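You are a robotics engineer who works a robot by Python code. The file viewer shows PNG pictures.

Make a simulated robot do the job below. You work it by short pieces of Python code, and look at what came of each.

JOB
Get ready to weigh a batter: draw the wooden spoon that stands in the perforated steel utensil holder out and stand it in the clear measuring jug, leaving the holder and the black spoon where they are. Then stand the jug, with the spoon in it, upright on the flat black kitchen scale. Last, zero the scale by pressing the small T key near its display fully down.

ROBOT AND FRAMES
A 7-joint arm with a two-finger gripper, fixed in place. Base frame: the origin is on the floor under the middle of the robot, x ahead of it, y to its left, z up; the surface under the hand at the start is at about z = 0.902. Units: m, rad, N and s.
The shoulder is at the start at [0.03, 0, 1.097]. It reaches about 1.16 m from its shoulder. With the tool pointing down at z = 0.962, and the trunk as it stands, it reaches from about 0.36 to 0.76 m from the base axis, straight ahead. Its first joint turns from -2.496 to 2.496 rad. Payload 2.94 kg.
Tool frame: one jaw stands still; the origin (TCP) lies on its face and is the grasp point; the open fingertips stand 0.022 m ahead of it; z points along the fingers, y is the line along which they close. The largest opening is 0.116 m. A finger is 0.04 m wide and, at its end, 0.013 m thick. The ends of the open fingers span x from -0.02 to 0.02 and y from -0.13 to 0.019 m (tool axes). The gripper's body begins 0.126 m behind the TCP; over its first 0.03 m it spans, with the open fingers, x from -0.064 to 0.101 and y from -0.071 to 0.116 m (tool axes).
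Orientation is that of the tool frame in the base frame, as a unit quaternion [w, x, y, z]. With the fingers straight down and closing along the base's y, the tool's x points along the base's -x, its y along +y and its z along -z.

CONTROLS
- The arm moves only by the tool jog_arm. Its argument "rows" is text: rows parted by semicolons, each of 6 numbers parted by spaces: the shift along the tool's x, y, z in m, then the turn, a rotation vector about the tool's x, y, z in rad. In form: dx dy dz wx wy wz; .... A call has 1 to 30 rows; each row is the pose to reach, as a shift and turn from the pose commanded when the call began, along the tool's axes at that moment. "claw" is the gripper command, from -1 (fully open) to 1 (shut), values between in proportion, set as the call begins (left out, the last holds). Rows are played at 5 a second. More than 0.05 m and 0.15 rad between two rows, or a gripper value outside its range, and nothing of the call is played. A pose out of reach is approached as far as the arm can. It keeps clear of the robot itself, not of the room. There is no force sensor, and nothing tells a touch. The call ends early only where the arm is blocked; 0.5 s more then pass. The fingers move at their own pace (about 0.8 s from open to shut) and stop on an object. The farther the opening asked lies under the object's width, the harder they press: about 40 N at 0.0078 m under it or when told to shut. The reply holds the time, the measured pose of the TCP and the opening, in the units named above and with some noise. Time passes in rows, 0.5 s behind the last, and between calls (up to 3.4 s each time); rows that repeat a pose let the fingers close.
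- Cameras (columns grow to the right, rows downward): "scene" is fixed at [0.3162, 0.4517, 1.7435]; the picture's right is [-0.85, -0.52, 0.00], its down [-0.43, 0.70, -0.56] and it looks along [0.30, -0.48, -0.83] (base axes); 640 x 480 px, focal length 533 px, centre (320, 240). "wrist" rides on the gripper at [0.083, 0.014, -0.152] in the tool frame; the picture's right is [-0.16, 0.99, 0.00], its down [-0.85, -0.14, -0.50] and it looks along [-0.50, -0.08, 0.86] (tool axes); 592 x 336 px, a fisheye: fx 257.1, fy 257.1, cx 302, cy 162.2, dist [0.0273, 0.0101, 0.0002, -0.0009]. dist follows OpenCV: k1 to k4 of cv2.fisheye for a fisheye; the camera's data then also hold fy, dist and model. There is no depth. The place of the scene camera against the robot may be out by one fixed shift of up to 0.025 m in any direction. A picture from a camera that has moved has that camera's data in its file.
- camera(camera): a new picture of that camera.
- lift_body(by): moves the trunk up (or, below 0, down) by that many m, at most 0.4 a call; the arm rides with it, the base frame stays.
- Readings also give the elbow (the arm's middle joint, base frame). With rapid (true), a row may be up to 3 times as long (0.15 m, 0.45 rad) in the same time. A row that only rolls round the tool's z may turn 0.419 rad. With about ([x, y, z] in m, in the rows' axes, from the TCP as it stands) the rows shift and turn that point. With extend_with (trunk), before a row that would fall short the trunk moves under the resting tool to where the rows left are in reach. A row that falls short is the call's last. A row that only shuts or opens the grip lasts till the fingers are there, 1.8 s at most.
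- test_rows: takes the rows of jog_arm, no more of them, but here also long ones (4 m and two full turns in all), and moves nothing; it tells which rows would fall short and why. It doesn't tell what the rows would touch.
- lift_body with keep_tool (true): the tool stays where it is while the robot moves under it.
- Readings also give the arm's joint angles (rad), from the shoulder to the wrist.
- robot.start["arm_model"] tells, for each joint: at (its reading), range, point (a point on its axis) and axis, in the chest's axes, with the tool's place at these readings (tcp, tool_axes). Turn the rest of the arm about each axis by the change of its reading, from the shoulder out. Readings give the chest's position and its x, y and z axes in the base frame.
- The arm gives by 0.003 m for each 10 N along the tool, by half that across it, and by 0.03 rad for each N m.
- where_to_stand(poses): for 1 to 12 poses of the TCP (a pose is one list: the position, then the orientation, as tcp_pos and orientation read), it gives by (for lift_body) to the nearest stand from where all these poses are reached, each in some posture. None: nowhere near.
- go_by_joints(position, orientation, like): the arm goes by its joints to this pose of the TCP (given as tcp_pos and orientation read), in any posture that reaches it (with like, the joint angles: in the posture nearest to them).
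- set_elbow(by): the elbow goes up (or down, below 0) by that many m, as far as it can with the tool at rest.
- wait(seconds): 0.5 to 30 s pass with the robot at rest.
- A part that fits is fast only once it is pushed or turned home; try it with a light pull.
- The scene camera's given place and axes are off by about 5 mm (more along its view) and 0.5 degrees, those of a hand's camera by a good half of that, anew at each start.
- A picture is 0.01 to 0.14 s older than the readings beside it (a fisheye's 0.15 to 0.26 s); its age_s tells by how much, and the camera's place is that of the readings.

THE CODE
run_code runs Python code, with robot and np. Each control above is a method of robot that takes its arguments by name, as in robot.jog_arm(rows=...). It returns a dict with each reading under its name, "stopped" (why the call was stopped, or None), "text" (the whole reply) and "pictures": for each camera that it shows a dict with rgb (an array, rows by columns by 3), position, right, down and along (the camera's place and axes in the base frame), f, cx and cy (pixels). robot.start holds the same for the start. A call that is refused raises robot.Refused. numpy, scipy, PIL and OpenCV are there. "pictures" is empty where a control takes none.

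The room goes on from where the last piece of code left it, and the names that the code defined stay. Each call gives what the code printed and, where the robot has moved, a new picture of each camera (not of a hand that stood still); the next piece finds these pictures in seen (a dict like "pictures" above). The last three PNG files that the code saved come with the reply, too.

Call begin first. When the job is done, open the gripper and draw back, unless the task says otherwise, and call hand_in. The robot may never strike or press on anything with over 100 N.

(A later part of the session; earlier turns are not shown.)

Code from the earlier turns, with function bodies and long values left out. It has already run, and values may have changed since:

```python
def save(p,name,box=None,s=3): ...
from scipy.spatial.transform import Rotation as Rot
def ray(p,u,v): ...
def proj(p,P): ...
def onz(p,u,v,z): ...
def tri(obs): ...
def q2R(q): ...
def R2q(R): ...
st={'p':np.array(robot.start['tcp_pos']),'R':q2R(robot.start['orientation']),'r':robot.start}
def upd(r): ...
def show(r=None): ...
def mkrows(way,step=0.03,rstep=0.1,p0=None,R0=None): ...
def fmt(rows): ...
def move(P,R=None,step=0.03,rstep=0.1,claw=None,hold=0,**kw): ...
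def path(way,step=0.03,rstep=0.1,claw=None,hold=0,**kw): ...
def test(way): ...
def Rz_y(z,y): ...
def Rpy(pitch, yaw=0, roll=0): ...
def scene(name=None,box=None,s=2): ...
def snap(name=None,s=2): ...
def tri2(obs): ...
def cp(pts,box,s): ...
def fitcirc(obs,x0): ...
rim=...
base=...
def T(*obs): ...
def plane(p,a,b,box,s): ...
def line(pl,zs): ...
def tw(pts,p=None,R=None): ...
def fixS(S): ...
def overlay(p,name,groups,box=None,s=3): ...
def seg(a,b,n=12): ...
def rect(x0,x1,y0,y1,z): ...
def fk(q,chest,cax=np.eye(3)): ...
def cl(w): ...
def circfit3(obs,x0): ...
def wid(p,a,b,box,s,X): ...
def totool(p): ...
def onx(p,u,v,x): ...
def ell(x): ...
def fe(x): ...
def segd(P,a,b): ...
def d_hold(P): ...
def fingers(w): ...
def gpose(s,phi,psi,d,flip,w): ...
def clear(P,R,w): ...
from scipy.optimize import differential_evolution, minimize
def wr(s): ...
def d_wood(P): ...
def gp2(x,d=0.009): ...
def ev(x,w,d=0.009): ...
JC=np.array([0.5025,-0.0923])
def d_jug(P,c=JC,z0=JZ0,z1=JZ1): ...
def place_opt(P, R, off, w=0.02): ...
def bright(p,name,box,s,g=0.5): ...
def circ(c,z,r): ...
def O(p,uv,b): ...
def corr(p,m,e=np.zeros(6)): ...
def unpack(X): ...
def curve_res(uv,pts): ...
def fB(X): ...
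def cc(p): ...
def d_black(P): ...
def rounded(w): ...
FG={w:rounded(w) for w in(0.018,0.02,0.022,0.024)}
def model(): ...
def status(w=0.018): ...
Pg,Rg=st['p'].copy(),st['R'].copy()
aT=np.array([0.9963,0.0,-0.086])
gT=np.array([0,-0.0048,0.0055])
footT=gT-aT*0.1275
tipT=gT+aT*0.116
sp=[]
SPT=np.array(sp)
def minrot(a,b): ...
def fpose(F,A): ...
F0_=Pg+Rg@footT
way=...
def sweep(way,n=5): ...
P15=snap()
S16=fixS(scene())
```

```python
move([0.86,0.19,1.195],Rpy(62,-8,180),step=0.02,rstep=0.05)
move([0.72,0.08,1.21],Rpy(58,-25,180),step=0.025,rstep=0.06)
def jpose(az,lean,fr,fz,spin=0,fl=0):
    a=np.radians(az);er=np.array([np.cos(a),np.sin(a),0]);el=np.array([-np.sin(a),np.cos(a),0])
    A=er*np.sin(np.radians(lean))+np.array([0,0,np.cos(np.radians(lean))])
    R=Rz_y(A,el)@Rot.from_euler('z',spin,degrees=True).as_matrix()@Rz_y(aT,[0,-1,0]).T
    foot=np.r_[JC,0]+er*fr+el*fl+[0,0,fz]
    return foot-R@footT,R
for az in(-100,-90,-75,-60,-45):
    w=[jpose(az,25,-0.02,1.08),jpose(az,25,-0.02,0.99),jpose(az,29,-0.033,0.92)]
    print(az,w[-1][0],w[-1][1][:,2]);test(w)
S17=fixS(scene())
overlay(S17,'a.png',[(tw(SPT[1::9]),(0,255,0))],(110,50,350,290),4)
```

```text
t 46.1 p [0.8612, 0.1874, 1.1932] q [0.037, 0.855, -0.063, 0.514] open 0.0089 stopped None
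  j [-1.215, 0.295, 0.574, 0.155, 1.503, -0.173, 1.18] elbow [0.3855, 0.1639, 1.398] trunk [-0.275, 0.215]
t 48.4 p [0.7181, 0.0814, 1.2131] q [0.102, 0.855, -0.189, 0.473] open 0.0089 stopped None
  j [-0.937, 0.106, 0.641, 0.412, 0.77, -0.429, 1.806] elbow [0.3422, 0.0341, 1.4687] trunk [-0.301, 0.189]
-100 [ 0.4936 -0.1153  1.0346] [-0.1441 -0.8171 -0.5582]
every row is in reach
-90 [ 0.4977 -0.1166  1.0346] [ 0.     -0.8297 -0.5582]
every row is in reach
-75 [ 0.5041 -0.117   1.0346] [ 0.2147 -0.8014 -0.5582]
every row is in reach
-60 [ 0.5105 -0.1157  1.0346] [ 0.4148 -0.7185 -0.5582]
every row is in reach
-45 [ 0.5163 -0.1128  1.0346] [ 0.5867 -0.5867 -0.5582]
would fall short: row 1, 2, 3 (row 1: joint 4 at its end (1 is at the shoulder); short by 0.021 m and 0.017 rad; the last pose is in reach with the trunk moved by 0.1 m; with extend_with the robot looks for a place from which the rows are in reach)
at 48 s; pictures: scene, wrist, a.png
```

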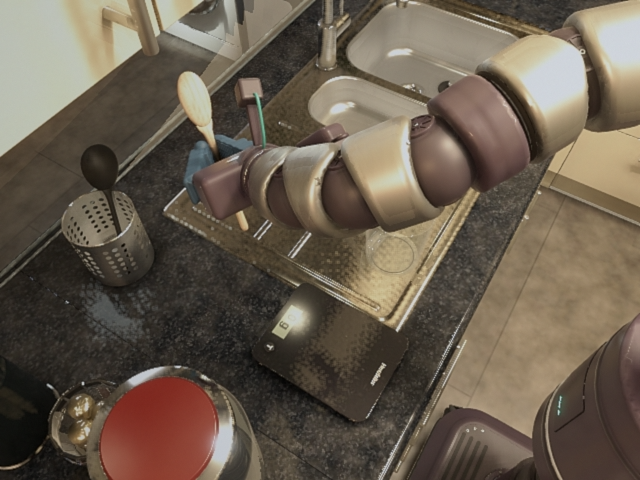

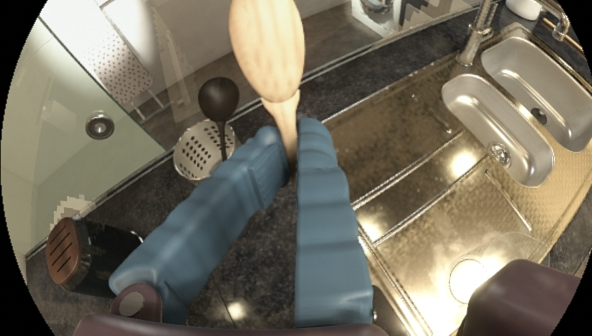

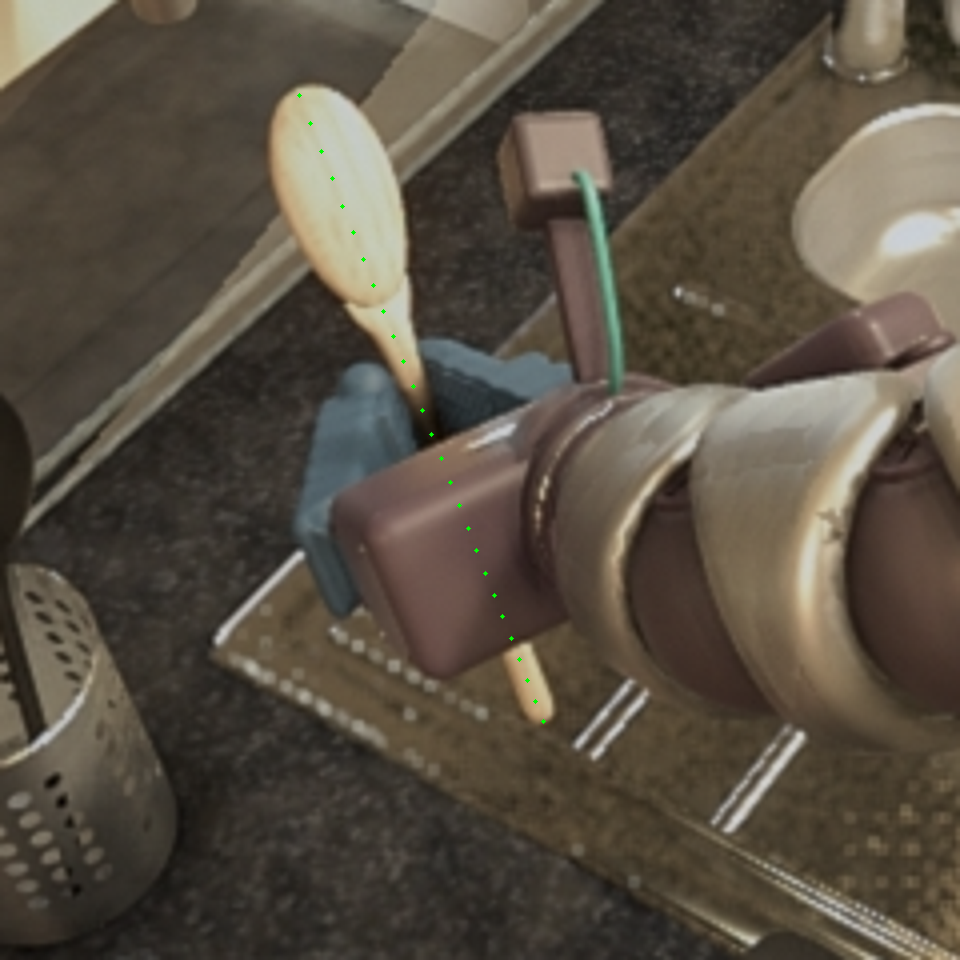

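```python
print(fitcirc([(cc(p),pts) for p,pts in rim],[0.5,-0.09,1.05,0.06]),fitcirc([(cc(p),pts) for p,pts in base],[0.5,-0.09,0.9,0.04]))
P,R=jpose(-75,27,-0.015,1.09)
path([([0.62,-0.04,1.22],Rpy(58,-50,180)),(P,R)],step=0.02,rstep=0.06)
P18=snap()
def jugm(c=None,z0=0.904,z1=1.047):
    c=JC if c is None else c
    return [(circ(c,z1,0.059),(255,0,0)),(circ(c,z0,0.048),(0,0,255))]
overlay(cc(P18),'a.png',jugm(),(150,100,450,336),4)
S18=fixS(scene())
overlay(S18,'b.png',jugm()+[(tw(SPT[1::9]),(0,255,0))],(280,50,520,290),4)
```

```text
(array([ 0.5023, -0.0908,  1.0471,  0.0592]), np.float64(0.003394528709121318)) (array([ 0.5016, -0.0915,  0.9041,  0.0479]), np.float64(0.0010949490699325576))
t 52.6 p [0.5063, -0.1321, 1.2049] q [0.298, 0.692, -0.531, 0.387] open 0.0089 stopped None
  j [-0.585, 0.103, 0.422, 0.508, 1.414, -0.586, 2.456] elbow [0.3201, 0.0113, 1.5248] trunk [-0.301, 0.189]
pic 17 [ 0.5063 -0.1322  1.2049] [ 0.4724 -0.0517  1.3557]
at 53 s; pictures: scene, wrist, a.png, b.png
```

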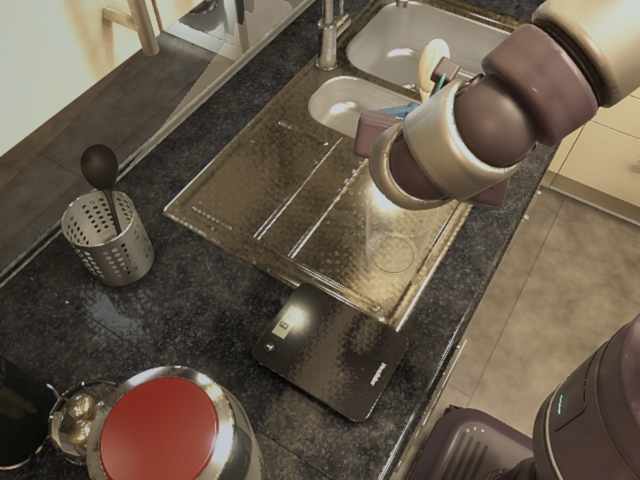

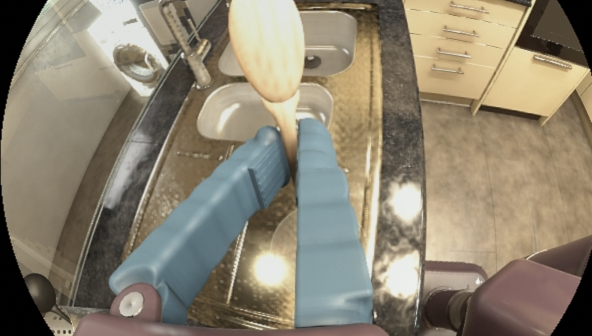

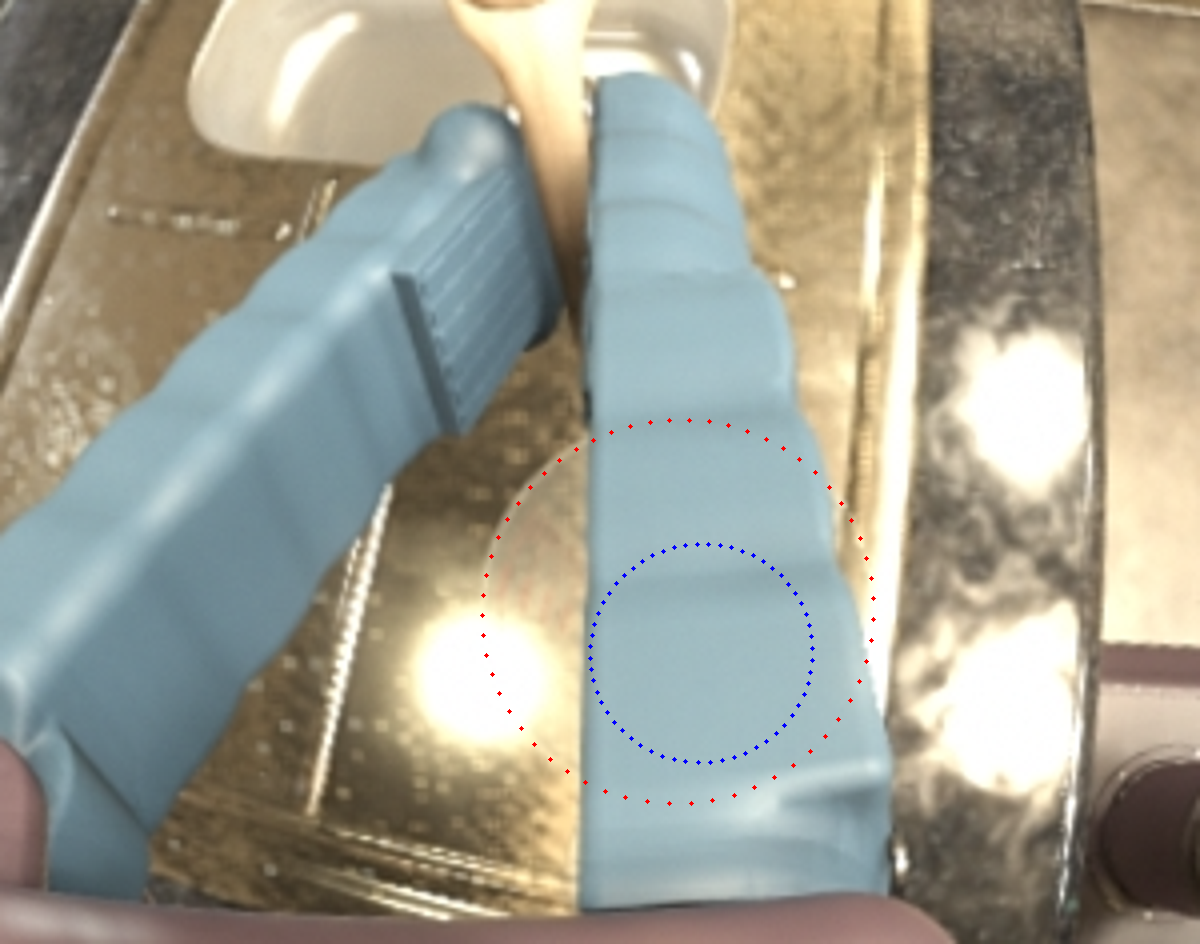

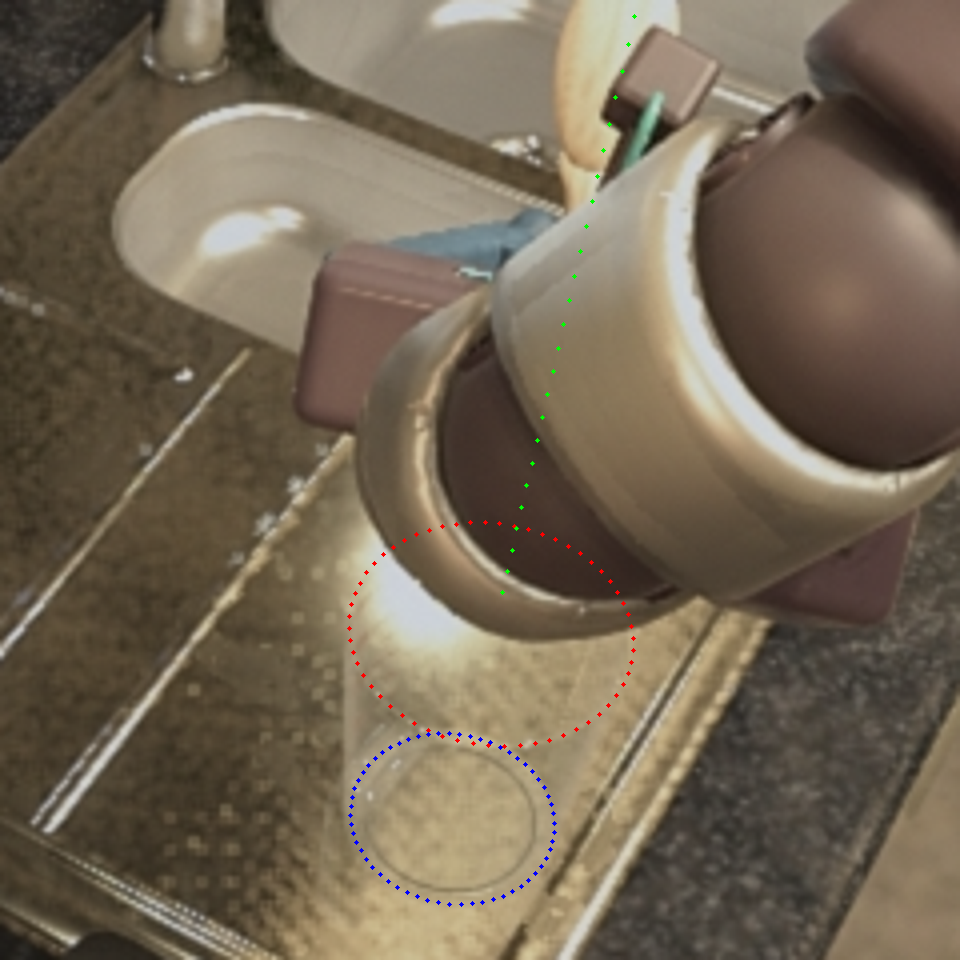

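```python
JC=np.array([0.502,-0.091])
def dj(P): return d_jug(P,JC)
def jev(x,w=0.022,az=-75):
    P,R=jpose(az,x[0],x[1],x[2],x[3],x[4]);return dj(FG[w]@R.T+P).min(),dj(SPT@R.T+P).min()-0.005
def cost(x):
    a,b=jev(x);return x[2]*1000+5000*max(0,0.003-a)+5000*max(0,0.002-b)-0.1*x[0]
r=differential_evolution(cost,[(20,40),(-0.045,0),(0.906,0.96),(-25,25),(-0.015,0.015)],maxiter=60,popsize=10,seed=2,polish=False)
xj=r.x;print(xj,jev(xj),jev(xj,0.012))
PJ,RJ=jpose(-75,*xj);print(PJ,RJ[:,2])
wayj=[(PJ+[0,0,0.15],RJ),(PJ+[0,0,0.07]+0*RJ[:,2],RJ),(PJ+[0,0,0.03],RJ),(PJ,RJ)]
er=np.array([np.cos(np.radians(-75)),np.sin(np.radians(-75)),0])
wayj=[(PJ+[0,0,0.15]+er*0.02,RJ),(PJ+[0,0,0.07]+er*0.012,RJ),(PJ+[0,0,0.03]+er*0.005,RJ),(PJ,RJ)]
for P,R in sweep(wayj,3): print(P,np.array([dj(FG[0.012]@R.T+P).min(),dj(SPT@R.T+P).min()-0.005]))
for b in(0.01,0.02,0.04,0.06,0.08):
    P=PJ-RJ[:,2]*b+np.array([0,0,0.3*b]);print(b,dj(FG[0.022]@RJ.T+P).min())
test(wayj)
```

```text
[24.3208 -0.0322  0.9249  0.2952 -0.0105] (np.float64(0.0028454681607668216), np.float64(0.009052698527049641)) (np.float64(0.004246026761392005), np.float64(0.009052698527049641))
[ 0.4912 -0.11    1.0438] [ 0.2308 -0.8414 -0.4887]
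[ 0.503  -0.1312  1.2012] [0.1267 0.0524]
[ 0.4997 -0.1303  1.1975] [0.1231 0.0485]
[ 0.4964 -0.1293  1.1938] [0.1194 0.0444]
[ 0.4957 -0.1267  1.1671] [0.0932 0.0339]
[ 0.495  -0.1242  1.1404] [0.0672 0.0298]
[ 0.4943 -0.1216  1.1138] [0.0424 0.0254]
[ 0.4937 -0.1193  1.1004] [0.0315 0.0223]
[ 0.4931 -0.1171  1.0871] [0.0221 0.0192]
[ 0.4925 -0.1148  1.0738] [0.0168 0.016 ]
[ 0.4921 -0.1132  1.0638] [0.0138 0.0137]
[ 0.4917 -0.1116  1.0538] [0.0108 0.0114]
[ 0.4912 -0.11    1.0438] [0.0042 0.0091]
0.01 0.006548028077653932
0.02 0.010274325688316422
0.04 0.016278180257727044
0.06 0.02271761751634911
0.08 0.032532261665356256
every row is in reach
at 53 s; pictures: scene, wrist
```

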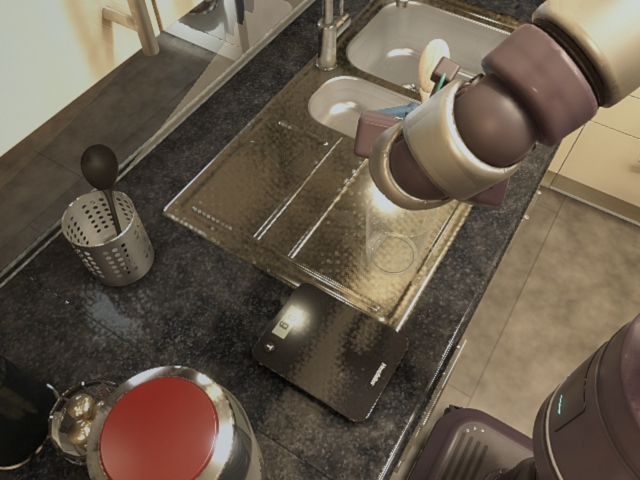

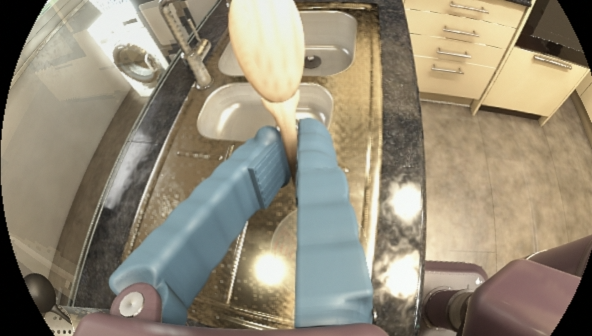

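```python
best=None
for l0 in(24,28,32,36):
  for sp0 in(-10,0,10):
    r=minimize(lambda y:cost(y*[1,.001,.001,1,.001]),[l0,-33,925,sp0,-8],method='Nelder-Mead',options=dict(maxfev=700,initial_simplex=np.array([l0,-33,925,sp0,-8])+np.vstack([np.zeros(5),np.eye(5)*4])))
    x=r.x*[1,.001,.001,1,.001]
    if best is None or r.fun<best[0]:best=(r.fun,x)
xj=best[1];print(xj,jev(xj))
PJ,RJ=jpose(-75,*xj)
wayj=[(PJ+[0,0,0.15]+er*0.02,RJ),(PJ+[0,0,0.07]+er*0.01,RJ),(PJ+[0,0,0.03]+er*0.003,RJ),(PJ,RJ)]
for P,R in sweep(wayj,2): print(P,np.array([dj(FG[0.012]@R.T+P).min(),dj(SPT@R.T+P).min()-0.005]))
test(wayj)
path(wayj[:2],step=0.01,rstep=0.03)
P19=snap()
overlay(cc(P19),'a.png',jugm(),(150,100,450,336),4)
```

```text
[31.5322 -0.0401  0.9202  4.9313 -0.0065] (np.float64(0.0029999994963194236), np.float64(0.0020000769325021327))
[ 0.504  -0.1337  1.1934] [0.1184 0.0467]
[ 0.5017 -0.1352  1.1819] [0.1065 0.0377]
[ 0.5004 -0.1303  1.1419] [0.0674 0.025 ]
[ 0.4991 -0.1255  1.1019] [0.031  0.0171]
[ 0.4982 -0.1221  1.0819] [0.0174 0.0122]
[ 0.4973 -0.1187  1.0619] [0.0089 0.0072]
[ 0.4969 -0.1173  1.0469] [0.0029 0.0046]
[ 0.4965 -0.1158  1.0319] [0.003 0.002]
every row is in reach
t 56.3 p [0.5014, -0.1233, 1.1017] q [0.243, 0.72, -0.529, 0.377] open 0.0089 stopped None
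  j [-0.454, 0.148, 0.415, 0.564, 1.283, -0.518, 2.707] elbow [0.3371, 0.0007, 1.469] trunk [-0.301, 0.189]
pic 18 [ 0.5012 -0.1234  1.1019] [ 0.4577 -0.0636  1.2601]
at 57 s; pictures: scene, wrist, a.png
```

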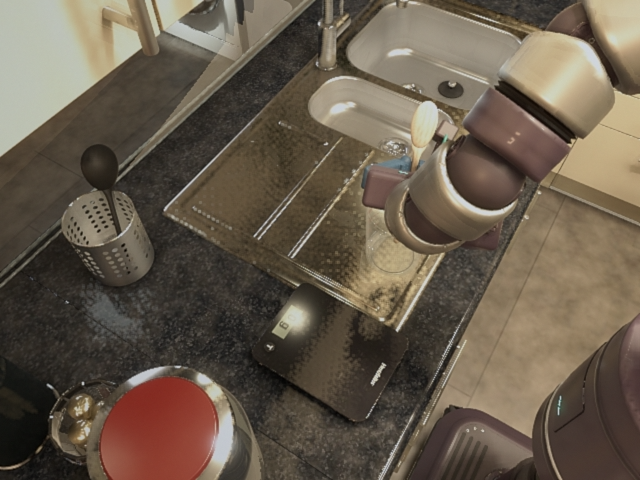

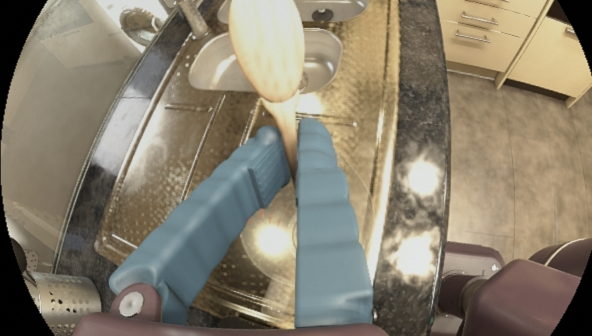

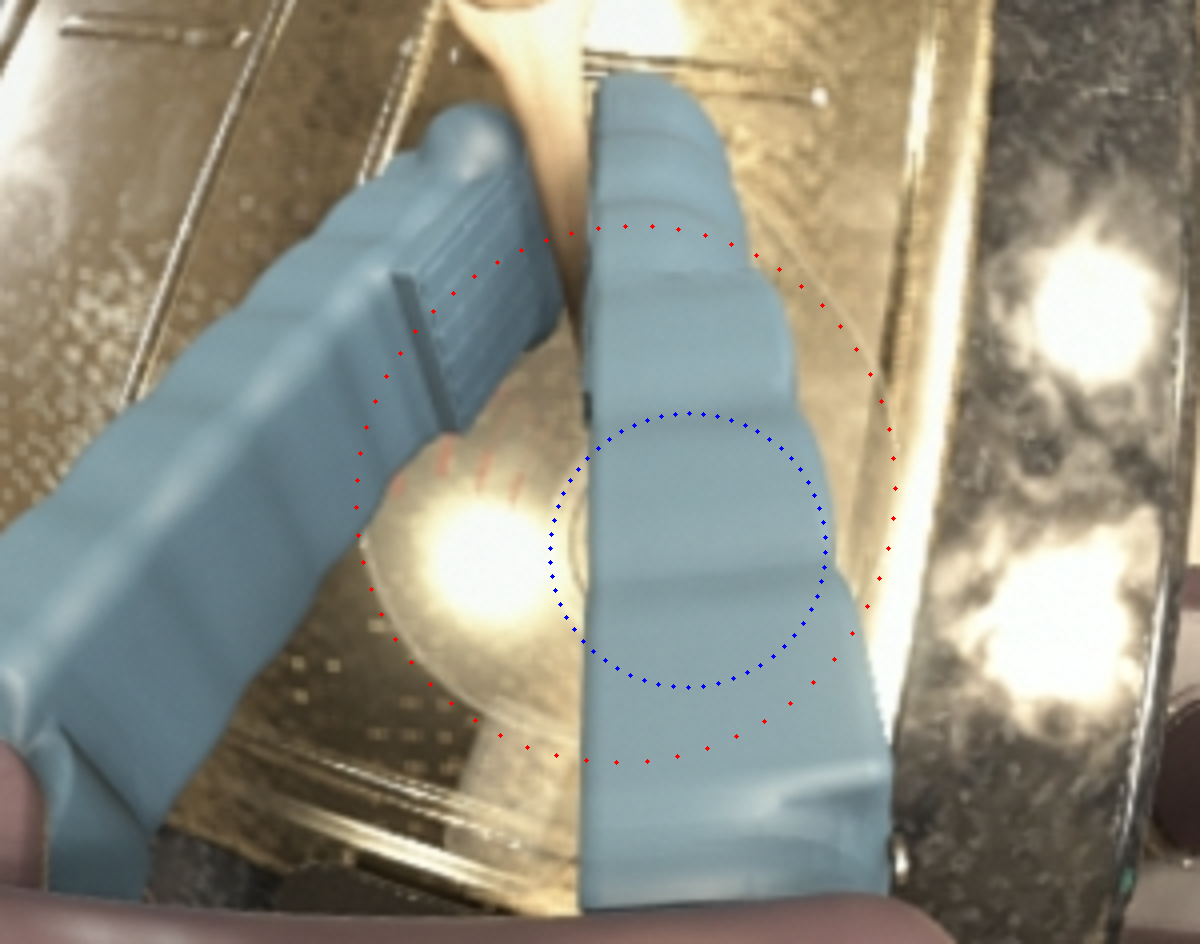

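```python
JC=np.array([0.5023,-0.0928])
PJ,RJ=jpose(-75,30.5,-0.0385,0.9215,4,-0.007)
print(jev([30.5,-0.0385,0.9215,4,-0.007]))
path([(PJ+[0,0,0.03]+er*0.001,RJ),(PJ+[0,0,0.012],RJ)],step=0.005,rstep=0.03)
P20=snap()
overlay(cc(P20),'a.png',jugm(),(120,60,460,336),3.5)
```

```text
(np.float64(0.0034569759995722637), np.float64(0.0035466113848329874))
t 59.5 p [0.4959, -0.1193, 1.0472] q [0.255, 0.718, -0.522, 0.383] open 0.0089 stopped None
  j [-0.482, 0.202, 0.422, 0.565, 1.213, -0.515, 2.848] elbow [0.364, 0.0222, 1.4259] trunk [-0.301, 0.189]
pic 19 [ 0.4958 -0.1195  1.0473] [ 0.4545 -0.0521  1.2033]
at 60 s; pictures: scene, wrist, a.png
```

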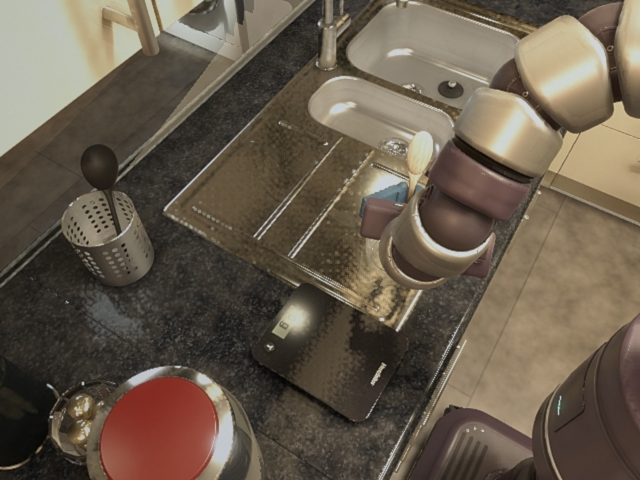

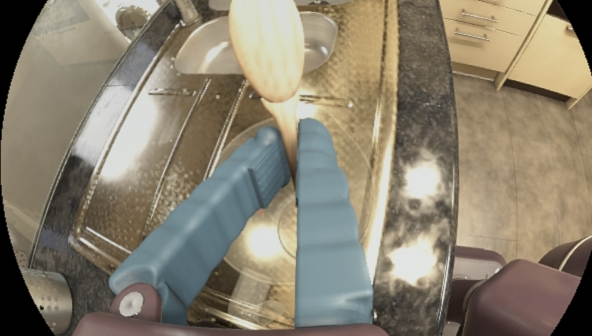

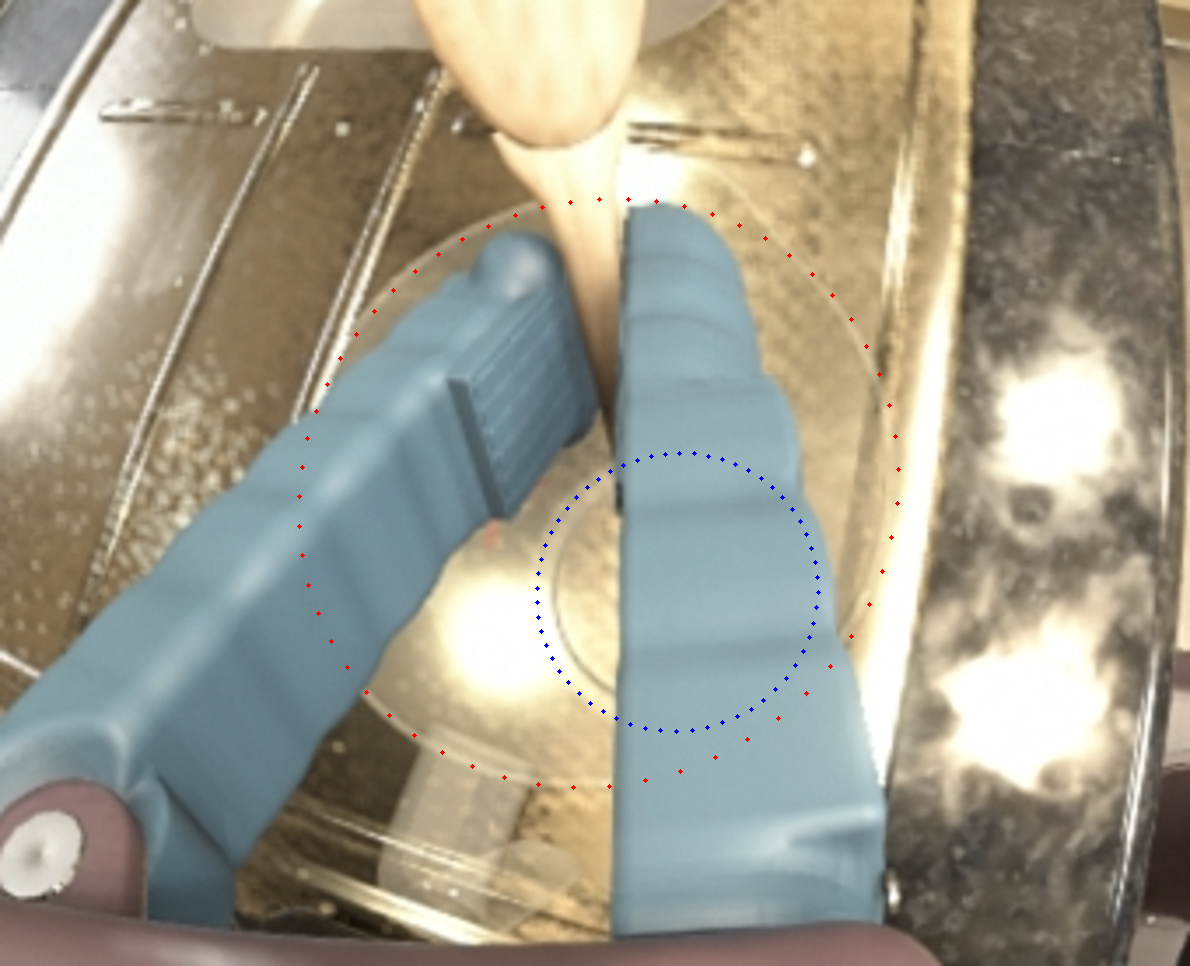

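```python
PJ2=PJ+er*0.0015
test([(PJ2,RJ),(PJ2-RJ[:,2]*0.08+[0,0,0.03],RJ)])
move(PJ2,RJ,step=0.003)
P21=snap()
overlay(cc(P21),'a.png',jugm(),(120,60,460,336),3.5)
upd(robot.jog_arm(rows='0 0 0 0 0 0;0 0 0 0 0 0;0 0 0 0 0 0',claw=cl(0.021)));show()
P22=snap()
overlay(cc(P22),'b.png',jugm(),(120,0,460,336),3)
```

```text
every row is in reach
t 61.4 p [0.4966, -0.1179, 1.0331] q [0.255, 0.716, -0.526, 0.382] open 0.0089 stopped None
  j [-0.489, 0.215, 0.426, 0.562, 1.199, -0.511, 2.878] elbow [0.3722, 0.0232, 1.4139] trunk [-0.301, 0.189]
pic 20 [ 0.4965 -0.118   1.0333] [ 0.4534 -0.0525  1.19  ]
t 62.9 p [0.4967, -0.1183, 1.0329] q [0.254, 0.716, -0.526, 0.382] open 0.0202 stopped None
  j [-0.489, 0.215, 0.426, 0.562, 1.199, -0.511, 2.878] elbow [0.3722, 0.0232, 1.4139] trunk [-0.301, 0.189]
pic 21 [ 0.4967 -0.1183  1.0329] [ 0.4537 -0.0527  1.1896]
at 63 s; pictures: scene, wrist, a.png, b.png
```

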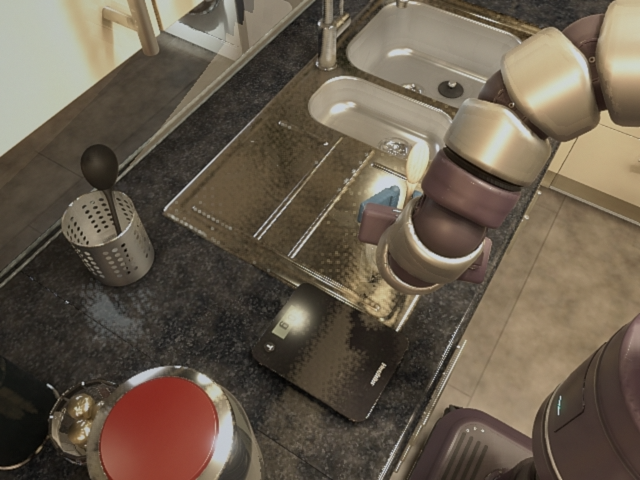

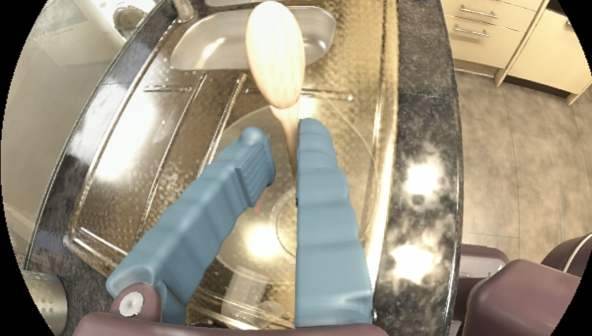

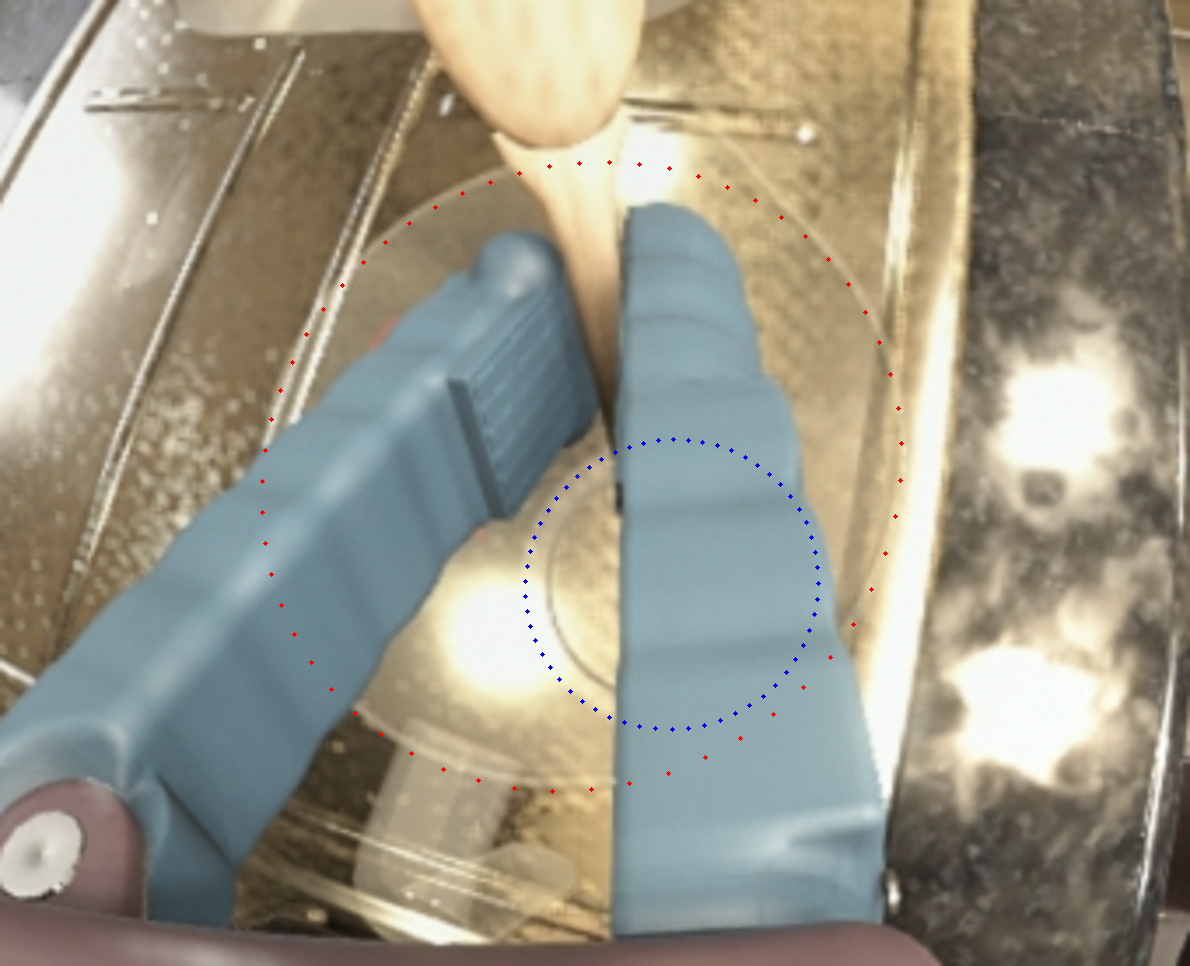

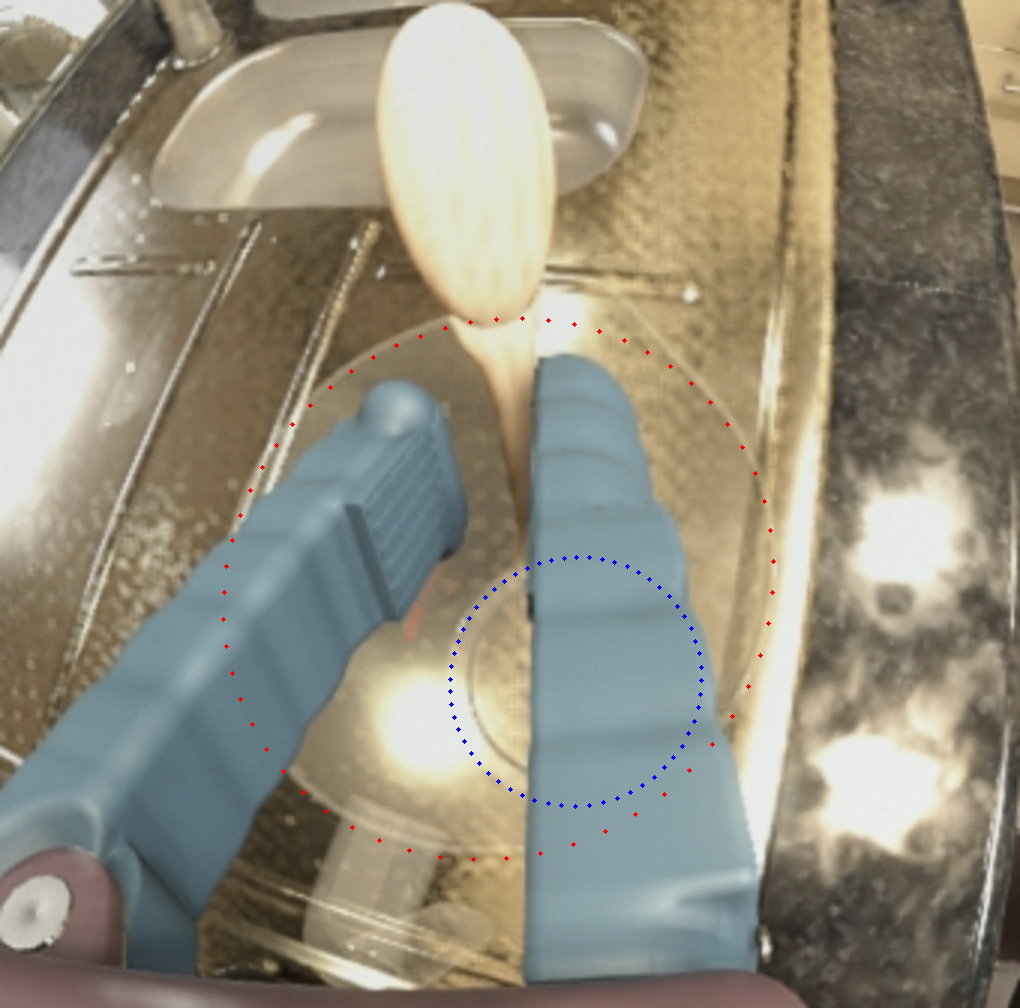

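```python
p0=st['p'].copy()
path([(p0-RJ[:,2]*0.03+[0,0,0.006],RJ),(p0-RJ[:,2]*0.09+[0,0,0.035],RJ)],step=0.007)
P23=snap('a.png')
```

```text
t 67.2 p [0.4708, -0.0469, 1.1203] q [0.256, 0.714, -0.528, 0.381] open 0.0202 stopped None
  j [-0.728, 0.133, 0.489, 0.543, 1.381, -0.59, 2.751] elbow [0.3319, 0.0534, 1.4716] trunk [-0.301, 0.189]
pic 22 [ 0.471  -0.047   1.1203] [0.4294 0.0195 1.275 ]
at 68 s; pictures: scene, wrist, a.png
```

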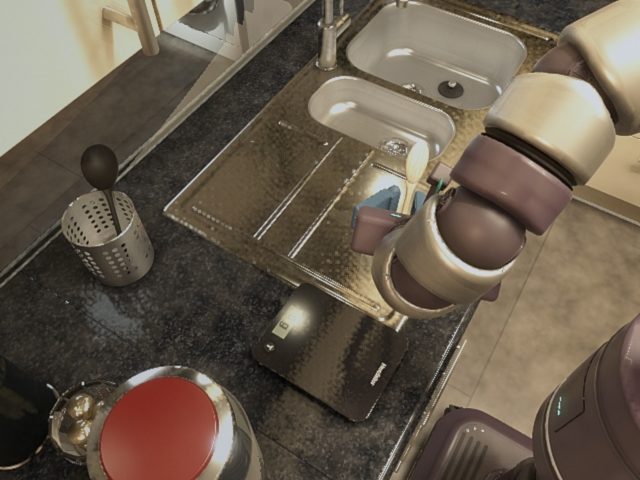

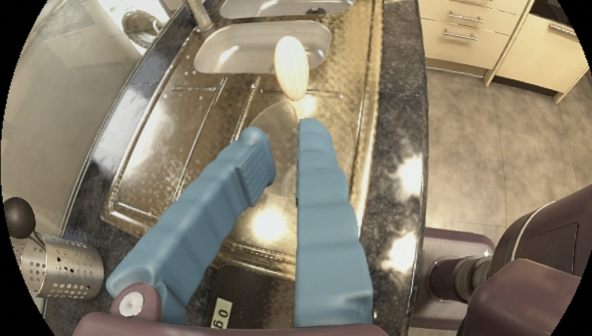

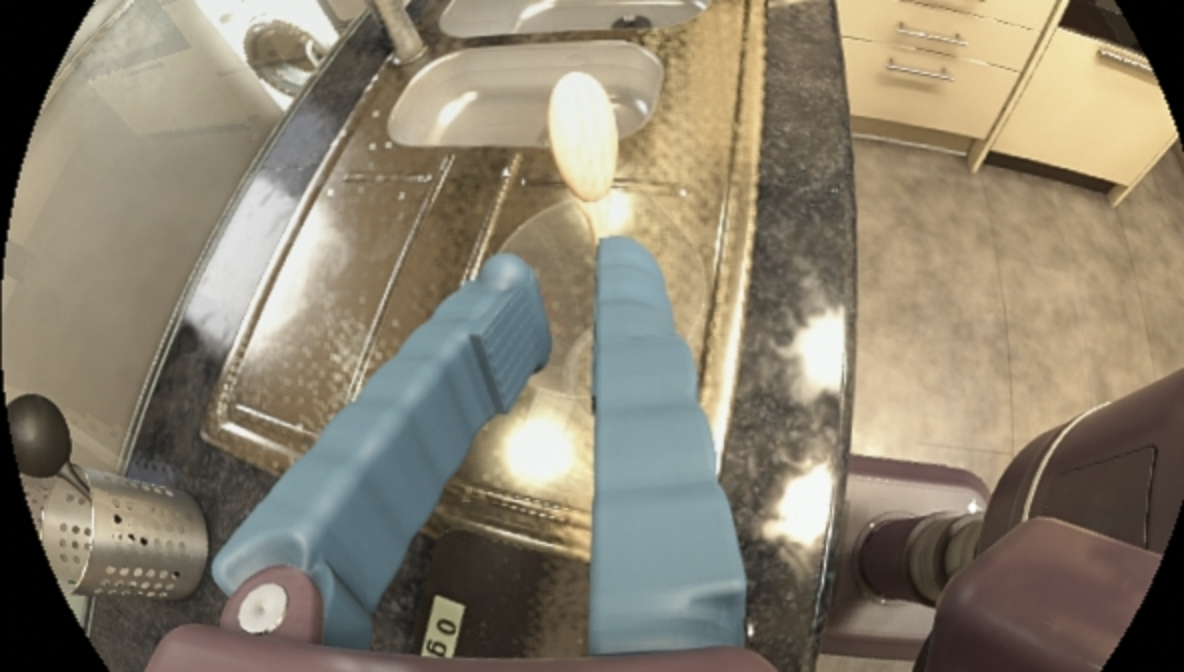

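```python
move([0.50,-0.06,1.22],RJ,step=0.02)
B=np.array([0.50,-0.06,1.22])
test([(B,Rpy(30,-80,180)),(B,Rpy(0,-90,180))])
test([(B,Rpy(55,-70,90)),(B,Rpy(55,-70,0)),([0.62,-0.03,1.22],Rpy(45,0,0)),([0.55,-0.03,1.22],Rpy(0,0,0)),([0.55,-0.03,1.22],Rpy(0,90,0))])
```

```text
t 69.3 p [0.5027, -0.0602, 1.2214] q [0.257, 0.714, -0.528, 0.38] open 0.0202 stopped None
  j [-0.716, 0.089, 0.367, 0.494, 1.595, -0.571, 2.459] elbow [0.3024, 0.0522, 1.5512] trunk [-0.301, 0.189]
every row is in reach
would fall short: row 2, 3, 4, 5 (row 2: joint 5, 7 at its end (1 is at the shoulder); short by 0.001 m and 2.059 rad; another posture of the arm reaches the last pose; with extend_with the robot looks for a place from which the rows are in reach)
at 69 s; pictures: scene, wrist
```

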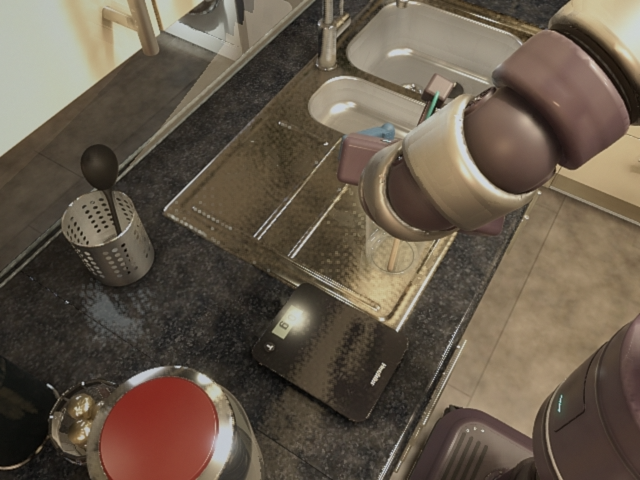

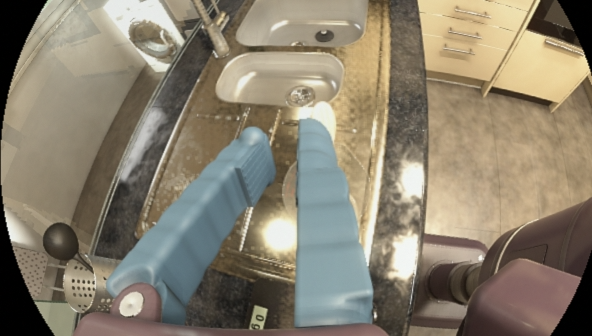

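```python
test([(B+[0.04,0,0],Rpy(50,-55,100))])
path([(B+[0.04,0,0],Rpy(50,-55,100))],rstep=0.1)
test([([0.58,-0.04,1.22],Rpy(45,-40,20))])
test([([0.58,-0.04,1.22],Rpy(45,-40,20)),([0.66,-0.03,1.22],Rpy(55,0,0)),([0.55,-0.03,1.22],Rpy(0,0,0))])
```

```text
every row is in reach
t 73.2 p [0.5381, -0.0595, 1.2184] q [0.391, 0.884, 0.197, 0.164] open 0.0202 stopped None
  j [-0.531, 0.065, 0.286, 0.534, 1.557, -0.452, 0.852] elbow [0.2773, 0.0236, 1.5721] trunk [-0.301, 0.189]
every row is in reach
every row is in reach
at 73 s; pictures: scene, wrist
```

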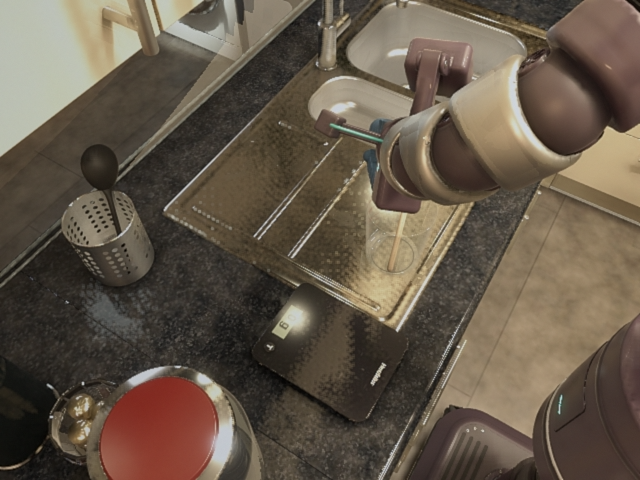

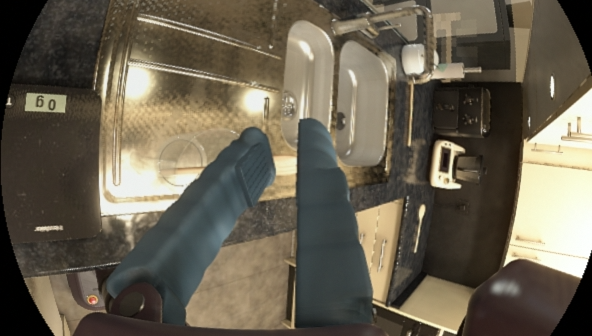

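```python
path([([0.58,-0.04,1.22],Rpy(45,-40,20))],rstep=0.1,claw=cl(0.07))
path([([0.67,-0.03,1.22],Rpy(58,0,0))],rstep=0.1)
path([([0.58,-0.03,1.22],Rpy(0,0,0))],rstep=0.08)
```

```text
t 77.0 p [0.5792, -0.0414, 1.2195] q [0.375, 0.462, 0.801, -0.068] open 0.0699 stopped None
  j [-0.424, 0.059, 0.258, 0.524, 1.569, -0.353, -0.831] elbow [0.2721, 0.0017, 1.5826] trunk [-0.301, 0.189]
t 80.0 p [0.6703, -0.0307, 1.2202] q [0.485, -0.001, 0.875, 0.003] open 0.0699 stopped None
  j [0.03, 0.086, 0.255, 0.578, 0.26, -0.159, -0.733] elbow [0.2713, -0.0947, 1.5473] trunk [-0.301, 0.189]
t 83.8 p [0.5825, -0.028, 1.221] q [0.002, 0.003, 1.0, -0.001] open 0.0699 stopped None
  j [0.466, 0.182, -0.288, 0.241, 0.482, 0.518, -0.141] elbow [0.3595, 0.0052, 1.582] trunk [-0.301, 0.189]
at 84 s; pictures: scene, wrist
```

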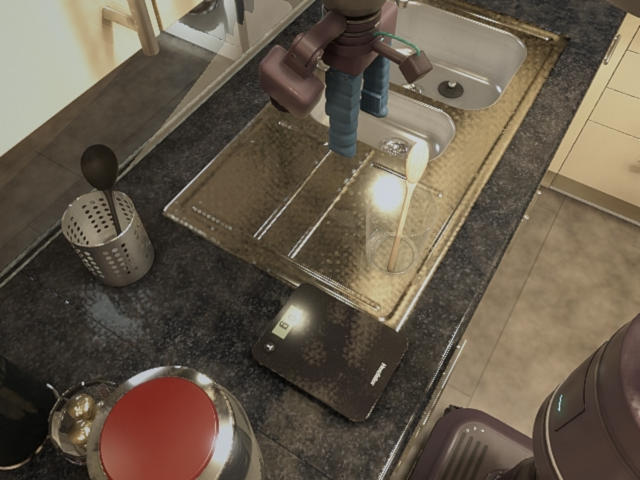

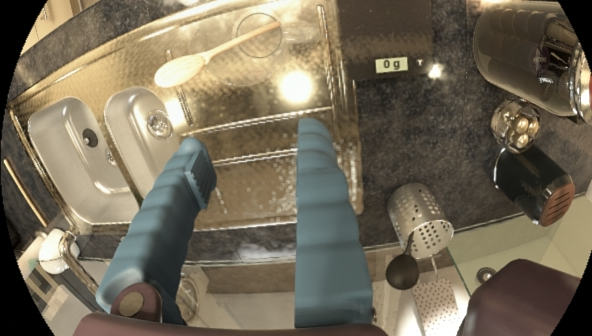

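```python
move([0.44,-0.10,1.17],Rpy(0,0,0),step=0.025)
move([0.395,-0.10,1.10],Rpy(0,0,0),step=0.02)
Pa=snap()
overlay(cc(Pa),'a.png',jugm(),(270,60,500,300),4.5)
move([0.43,0.06,1.10],Rpy(0,0,0),step=0.02,claw=-1)
Pb=snap()
overlay(cc(Pb),'b.png',jugm(),(100,60,330,300),4.5)
```

```text
t 85.6 p [0.4406, -0.1023, 1.1684] q [0.0, -0.002, 1.0, 0.0] open 0.0699 stopped None
  j [0.405, 0.075, -0.211, 0.459, 0.464, 0.368, -0.527] elbow [0.2773, -0.0076, 1.6044] trunk [-0.301, 0.189]
t 87.1 p [0.3944, -0.0994, 1.1016] q [0.0, 0.003, 1.0, -0.001] open 0.0699 stopped None
  j [0.333, 0.073, -0.175, 0.543, 0.487, 0.265, -0.602] elbow [0.2745, -0.0182, 1.5812] trunk [-0.301, 0.189]
pic 23 [ 0.3946 -0.0994  1.1016] [ 0.3123 -0.0843  1.2539]
t 90.0 p [0.4277, 0.0611, 1.1004] q [-0.001, -0.002, 1.0, 0.0] open 0.1159 stopped None
  j [-0.009, 0.087, -0.281, 0.513, 0.709, 0.305, -0.312] elbow [0.2728, 0.1093, 1.5623] trunk [-0.301, 0.189]
pic 24 [0.4277 0.0612 1.1006] [0.3461 0.0748 1.2528]
at 91 s; pictures: scene, wrist, a.png, b.png
```

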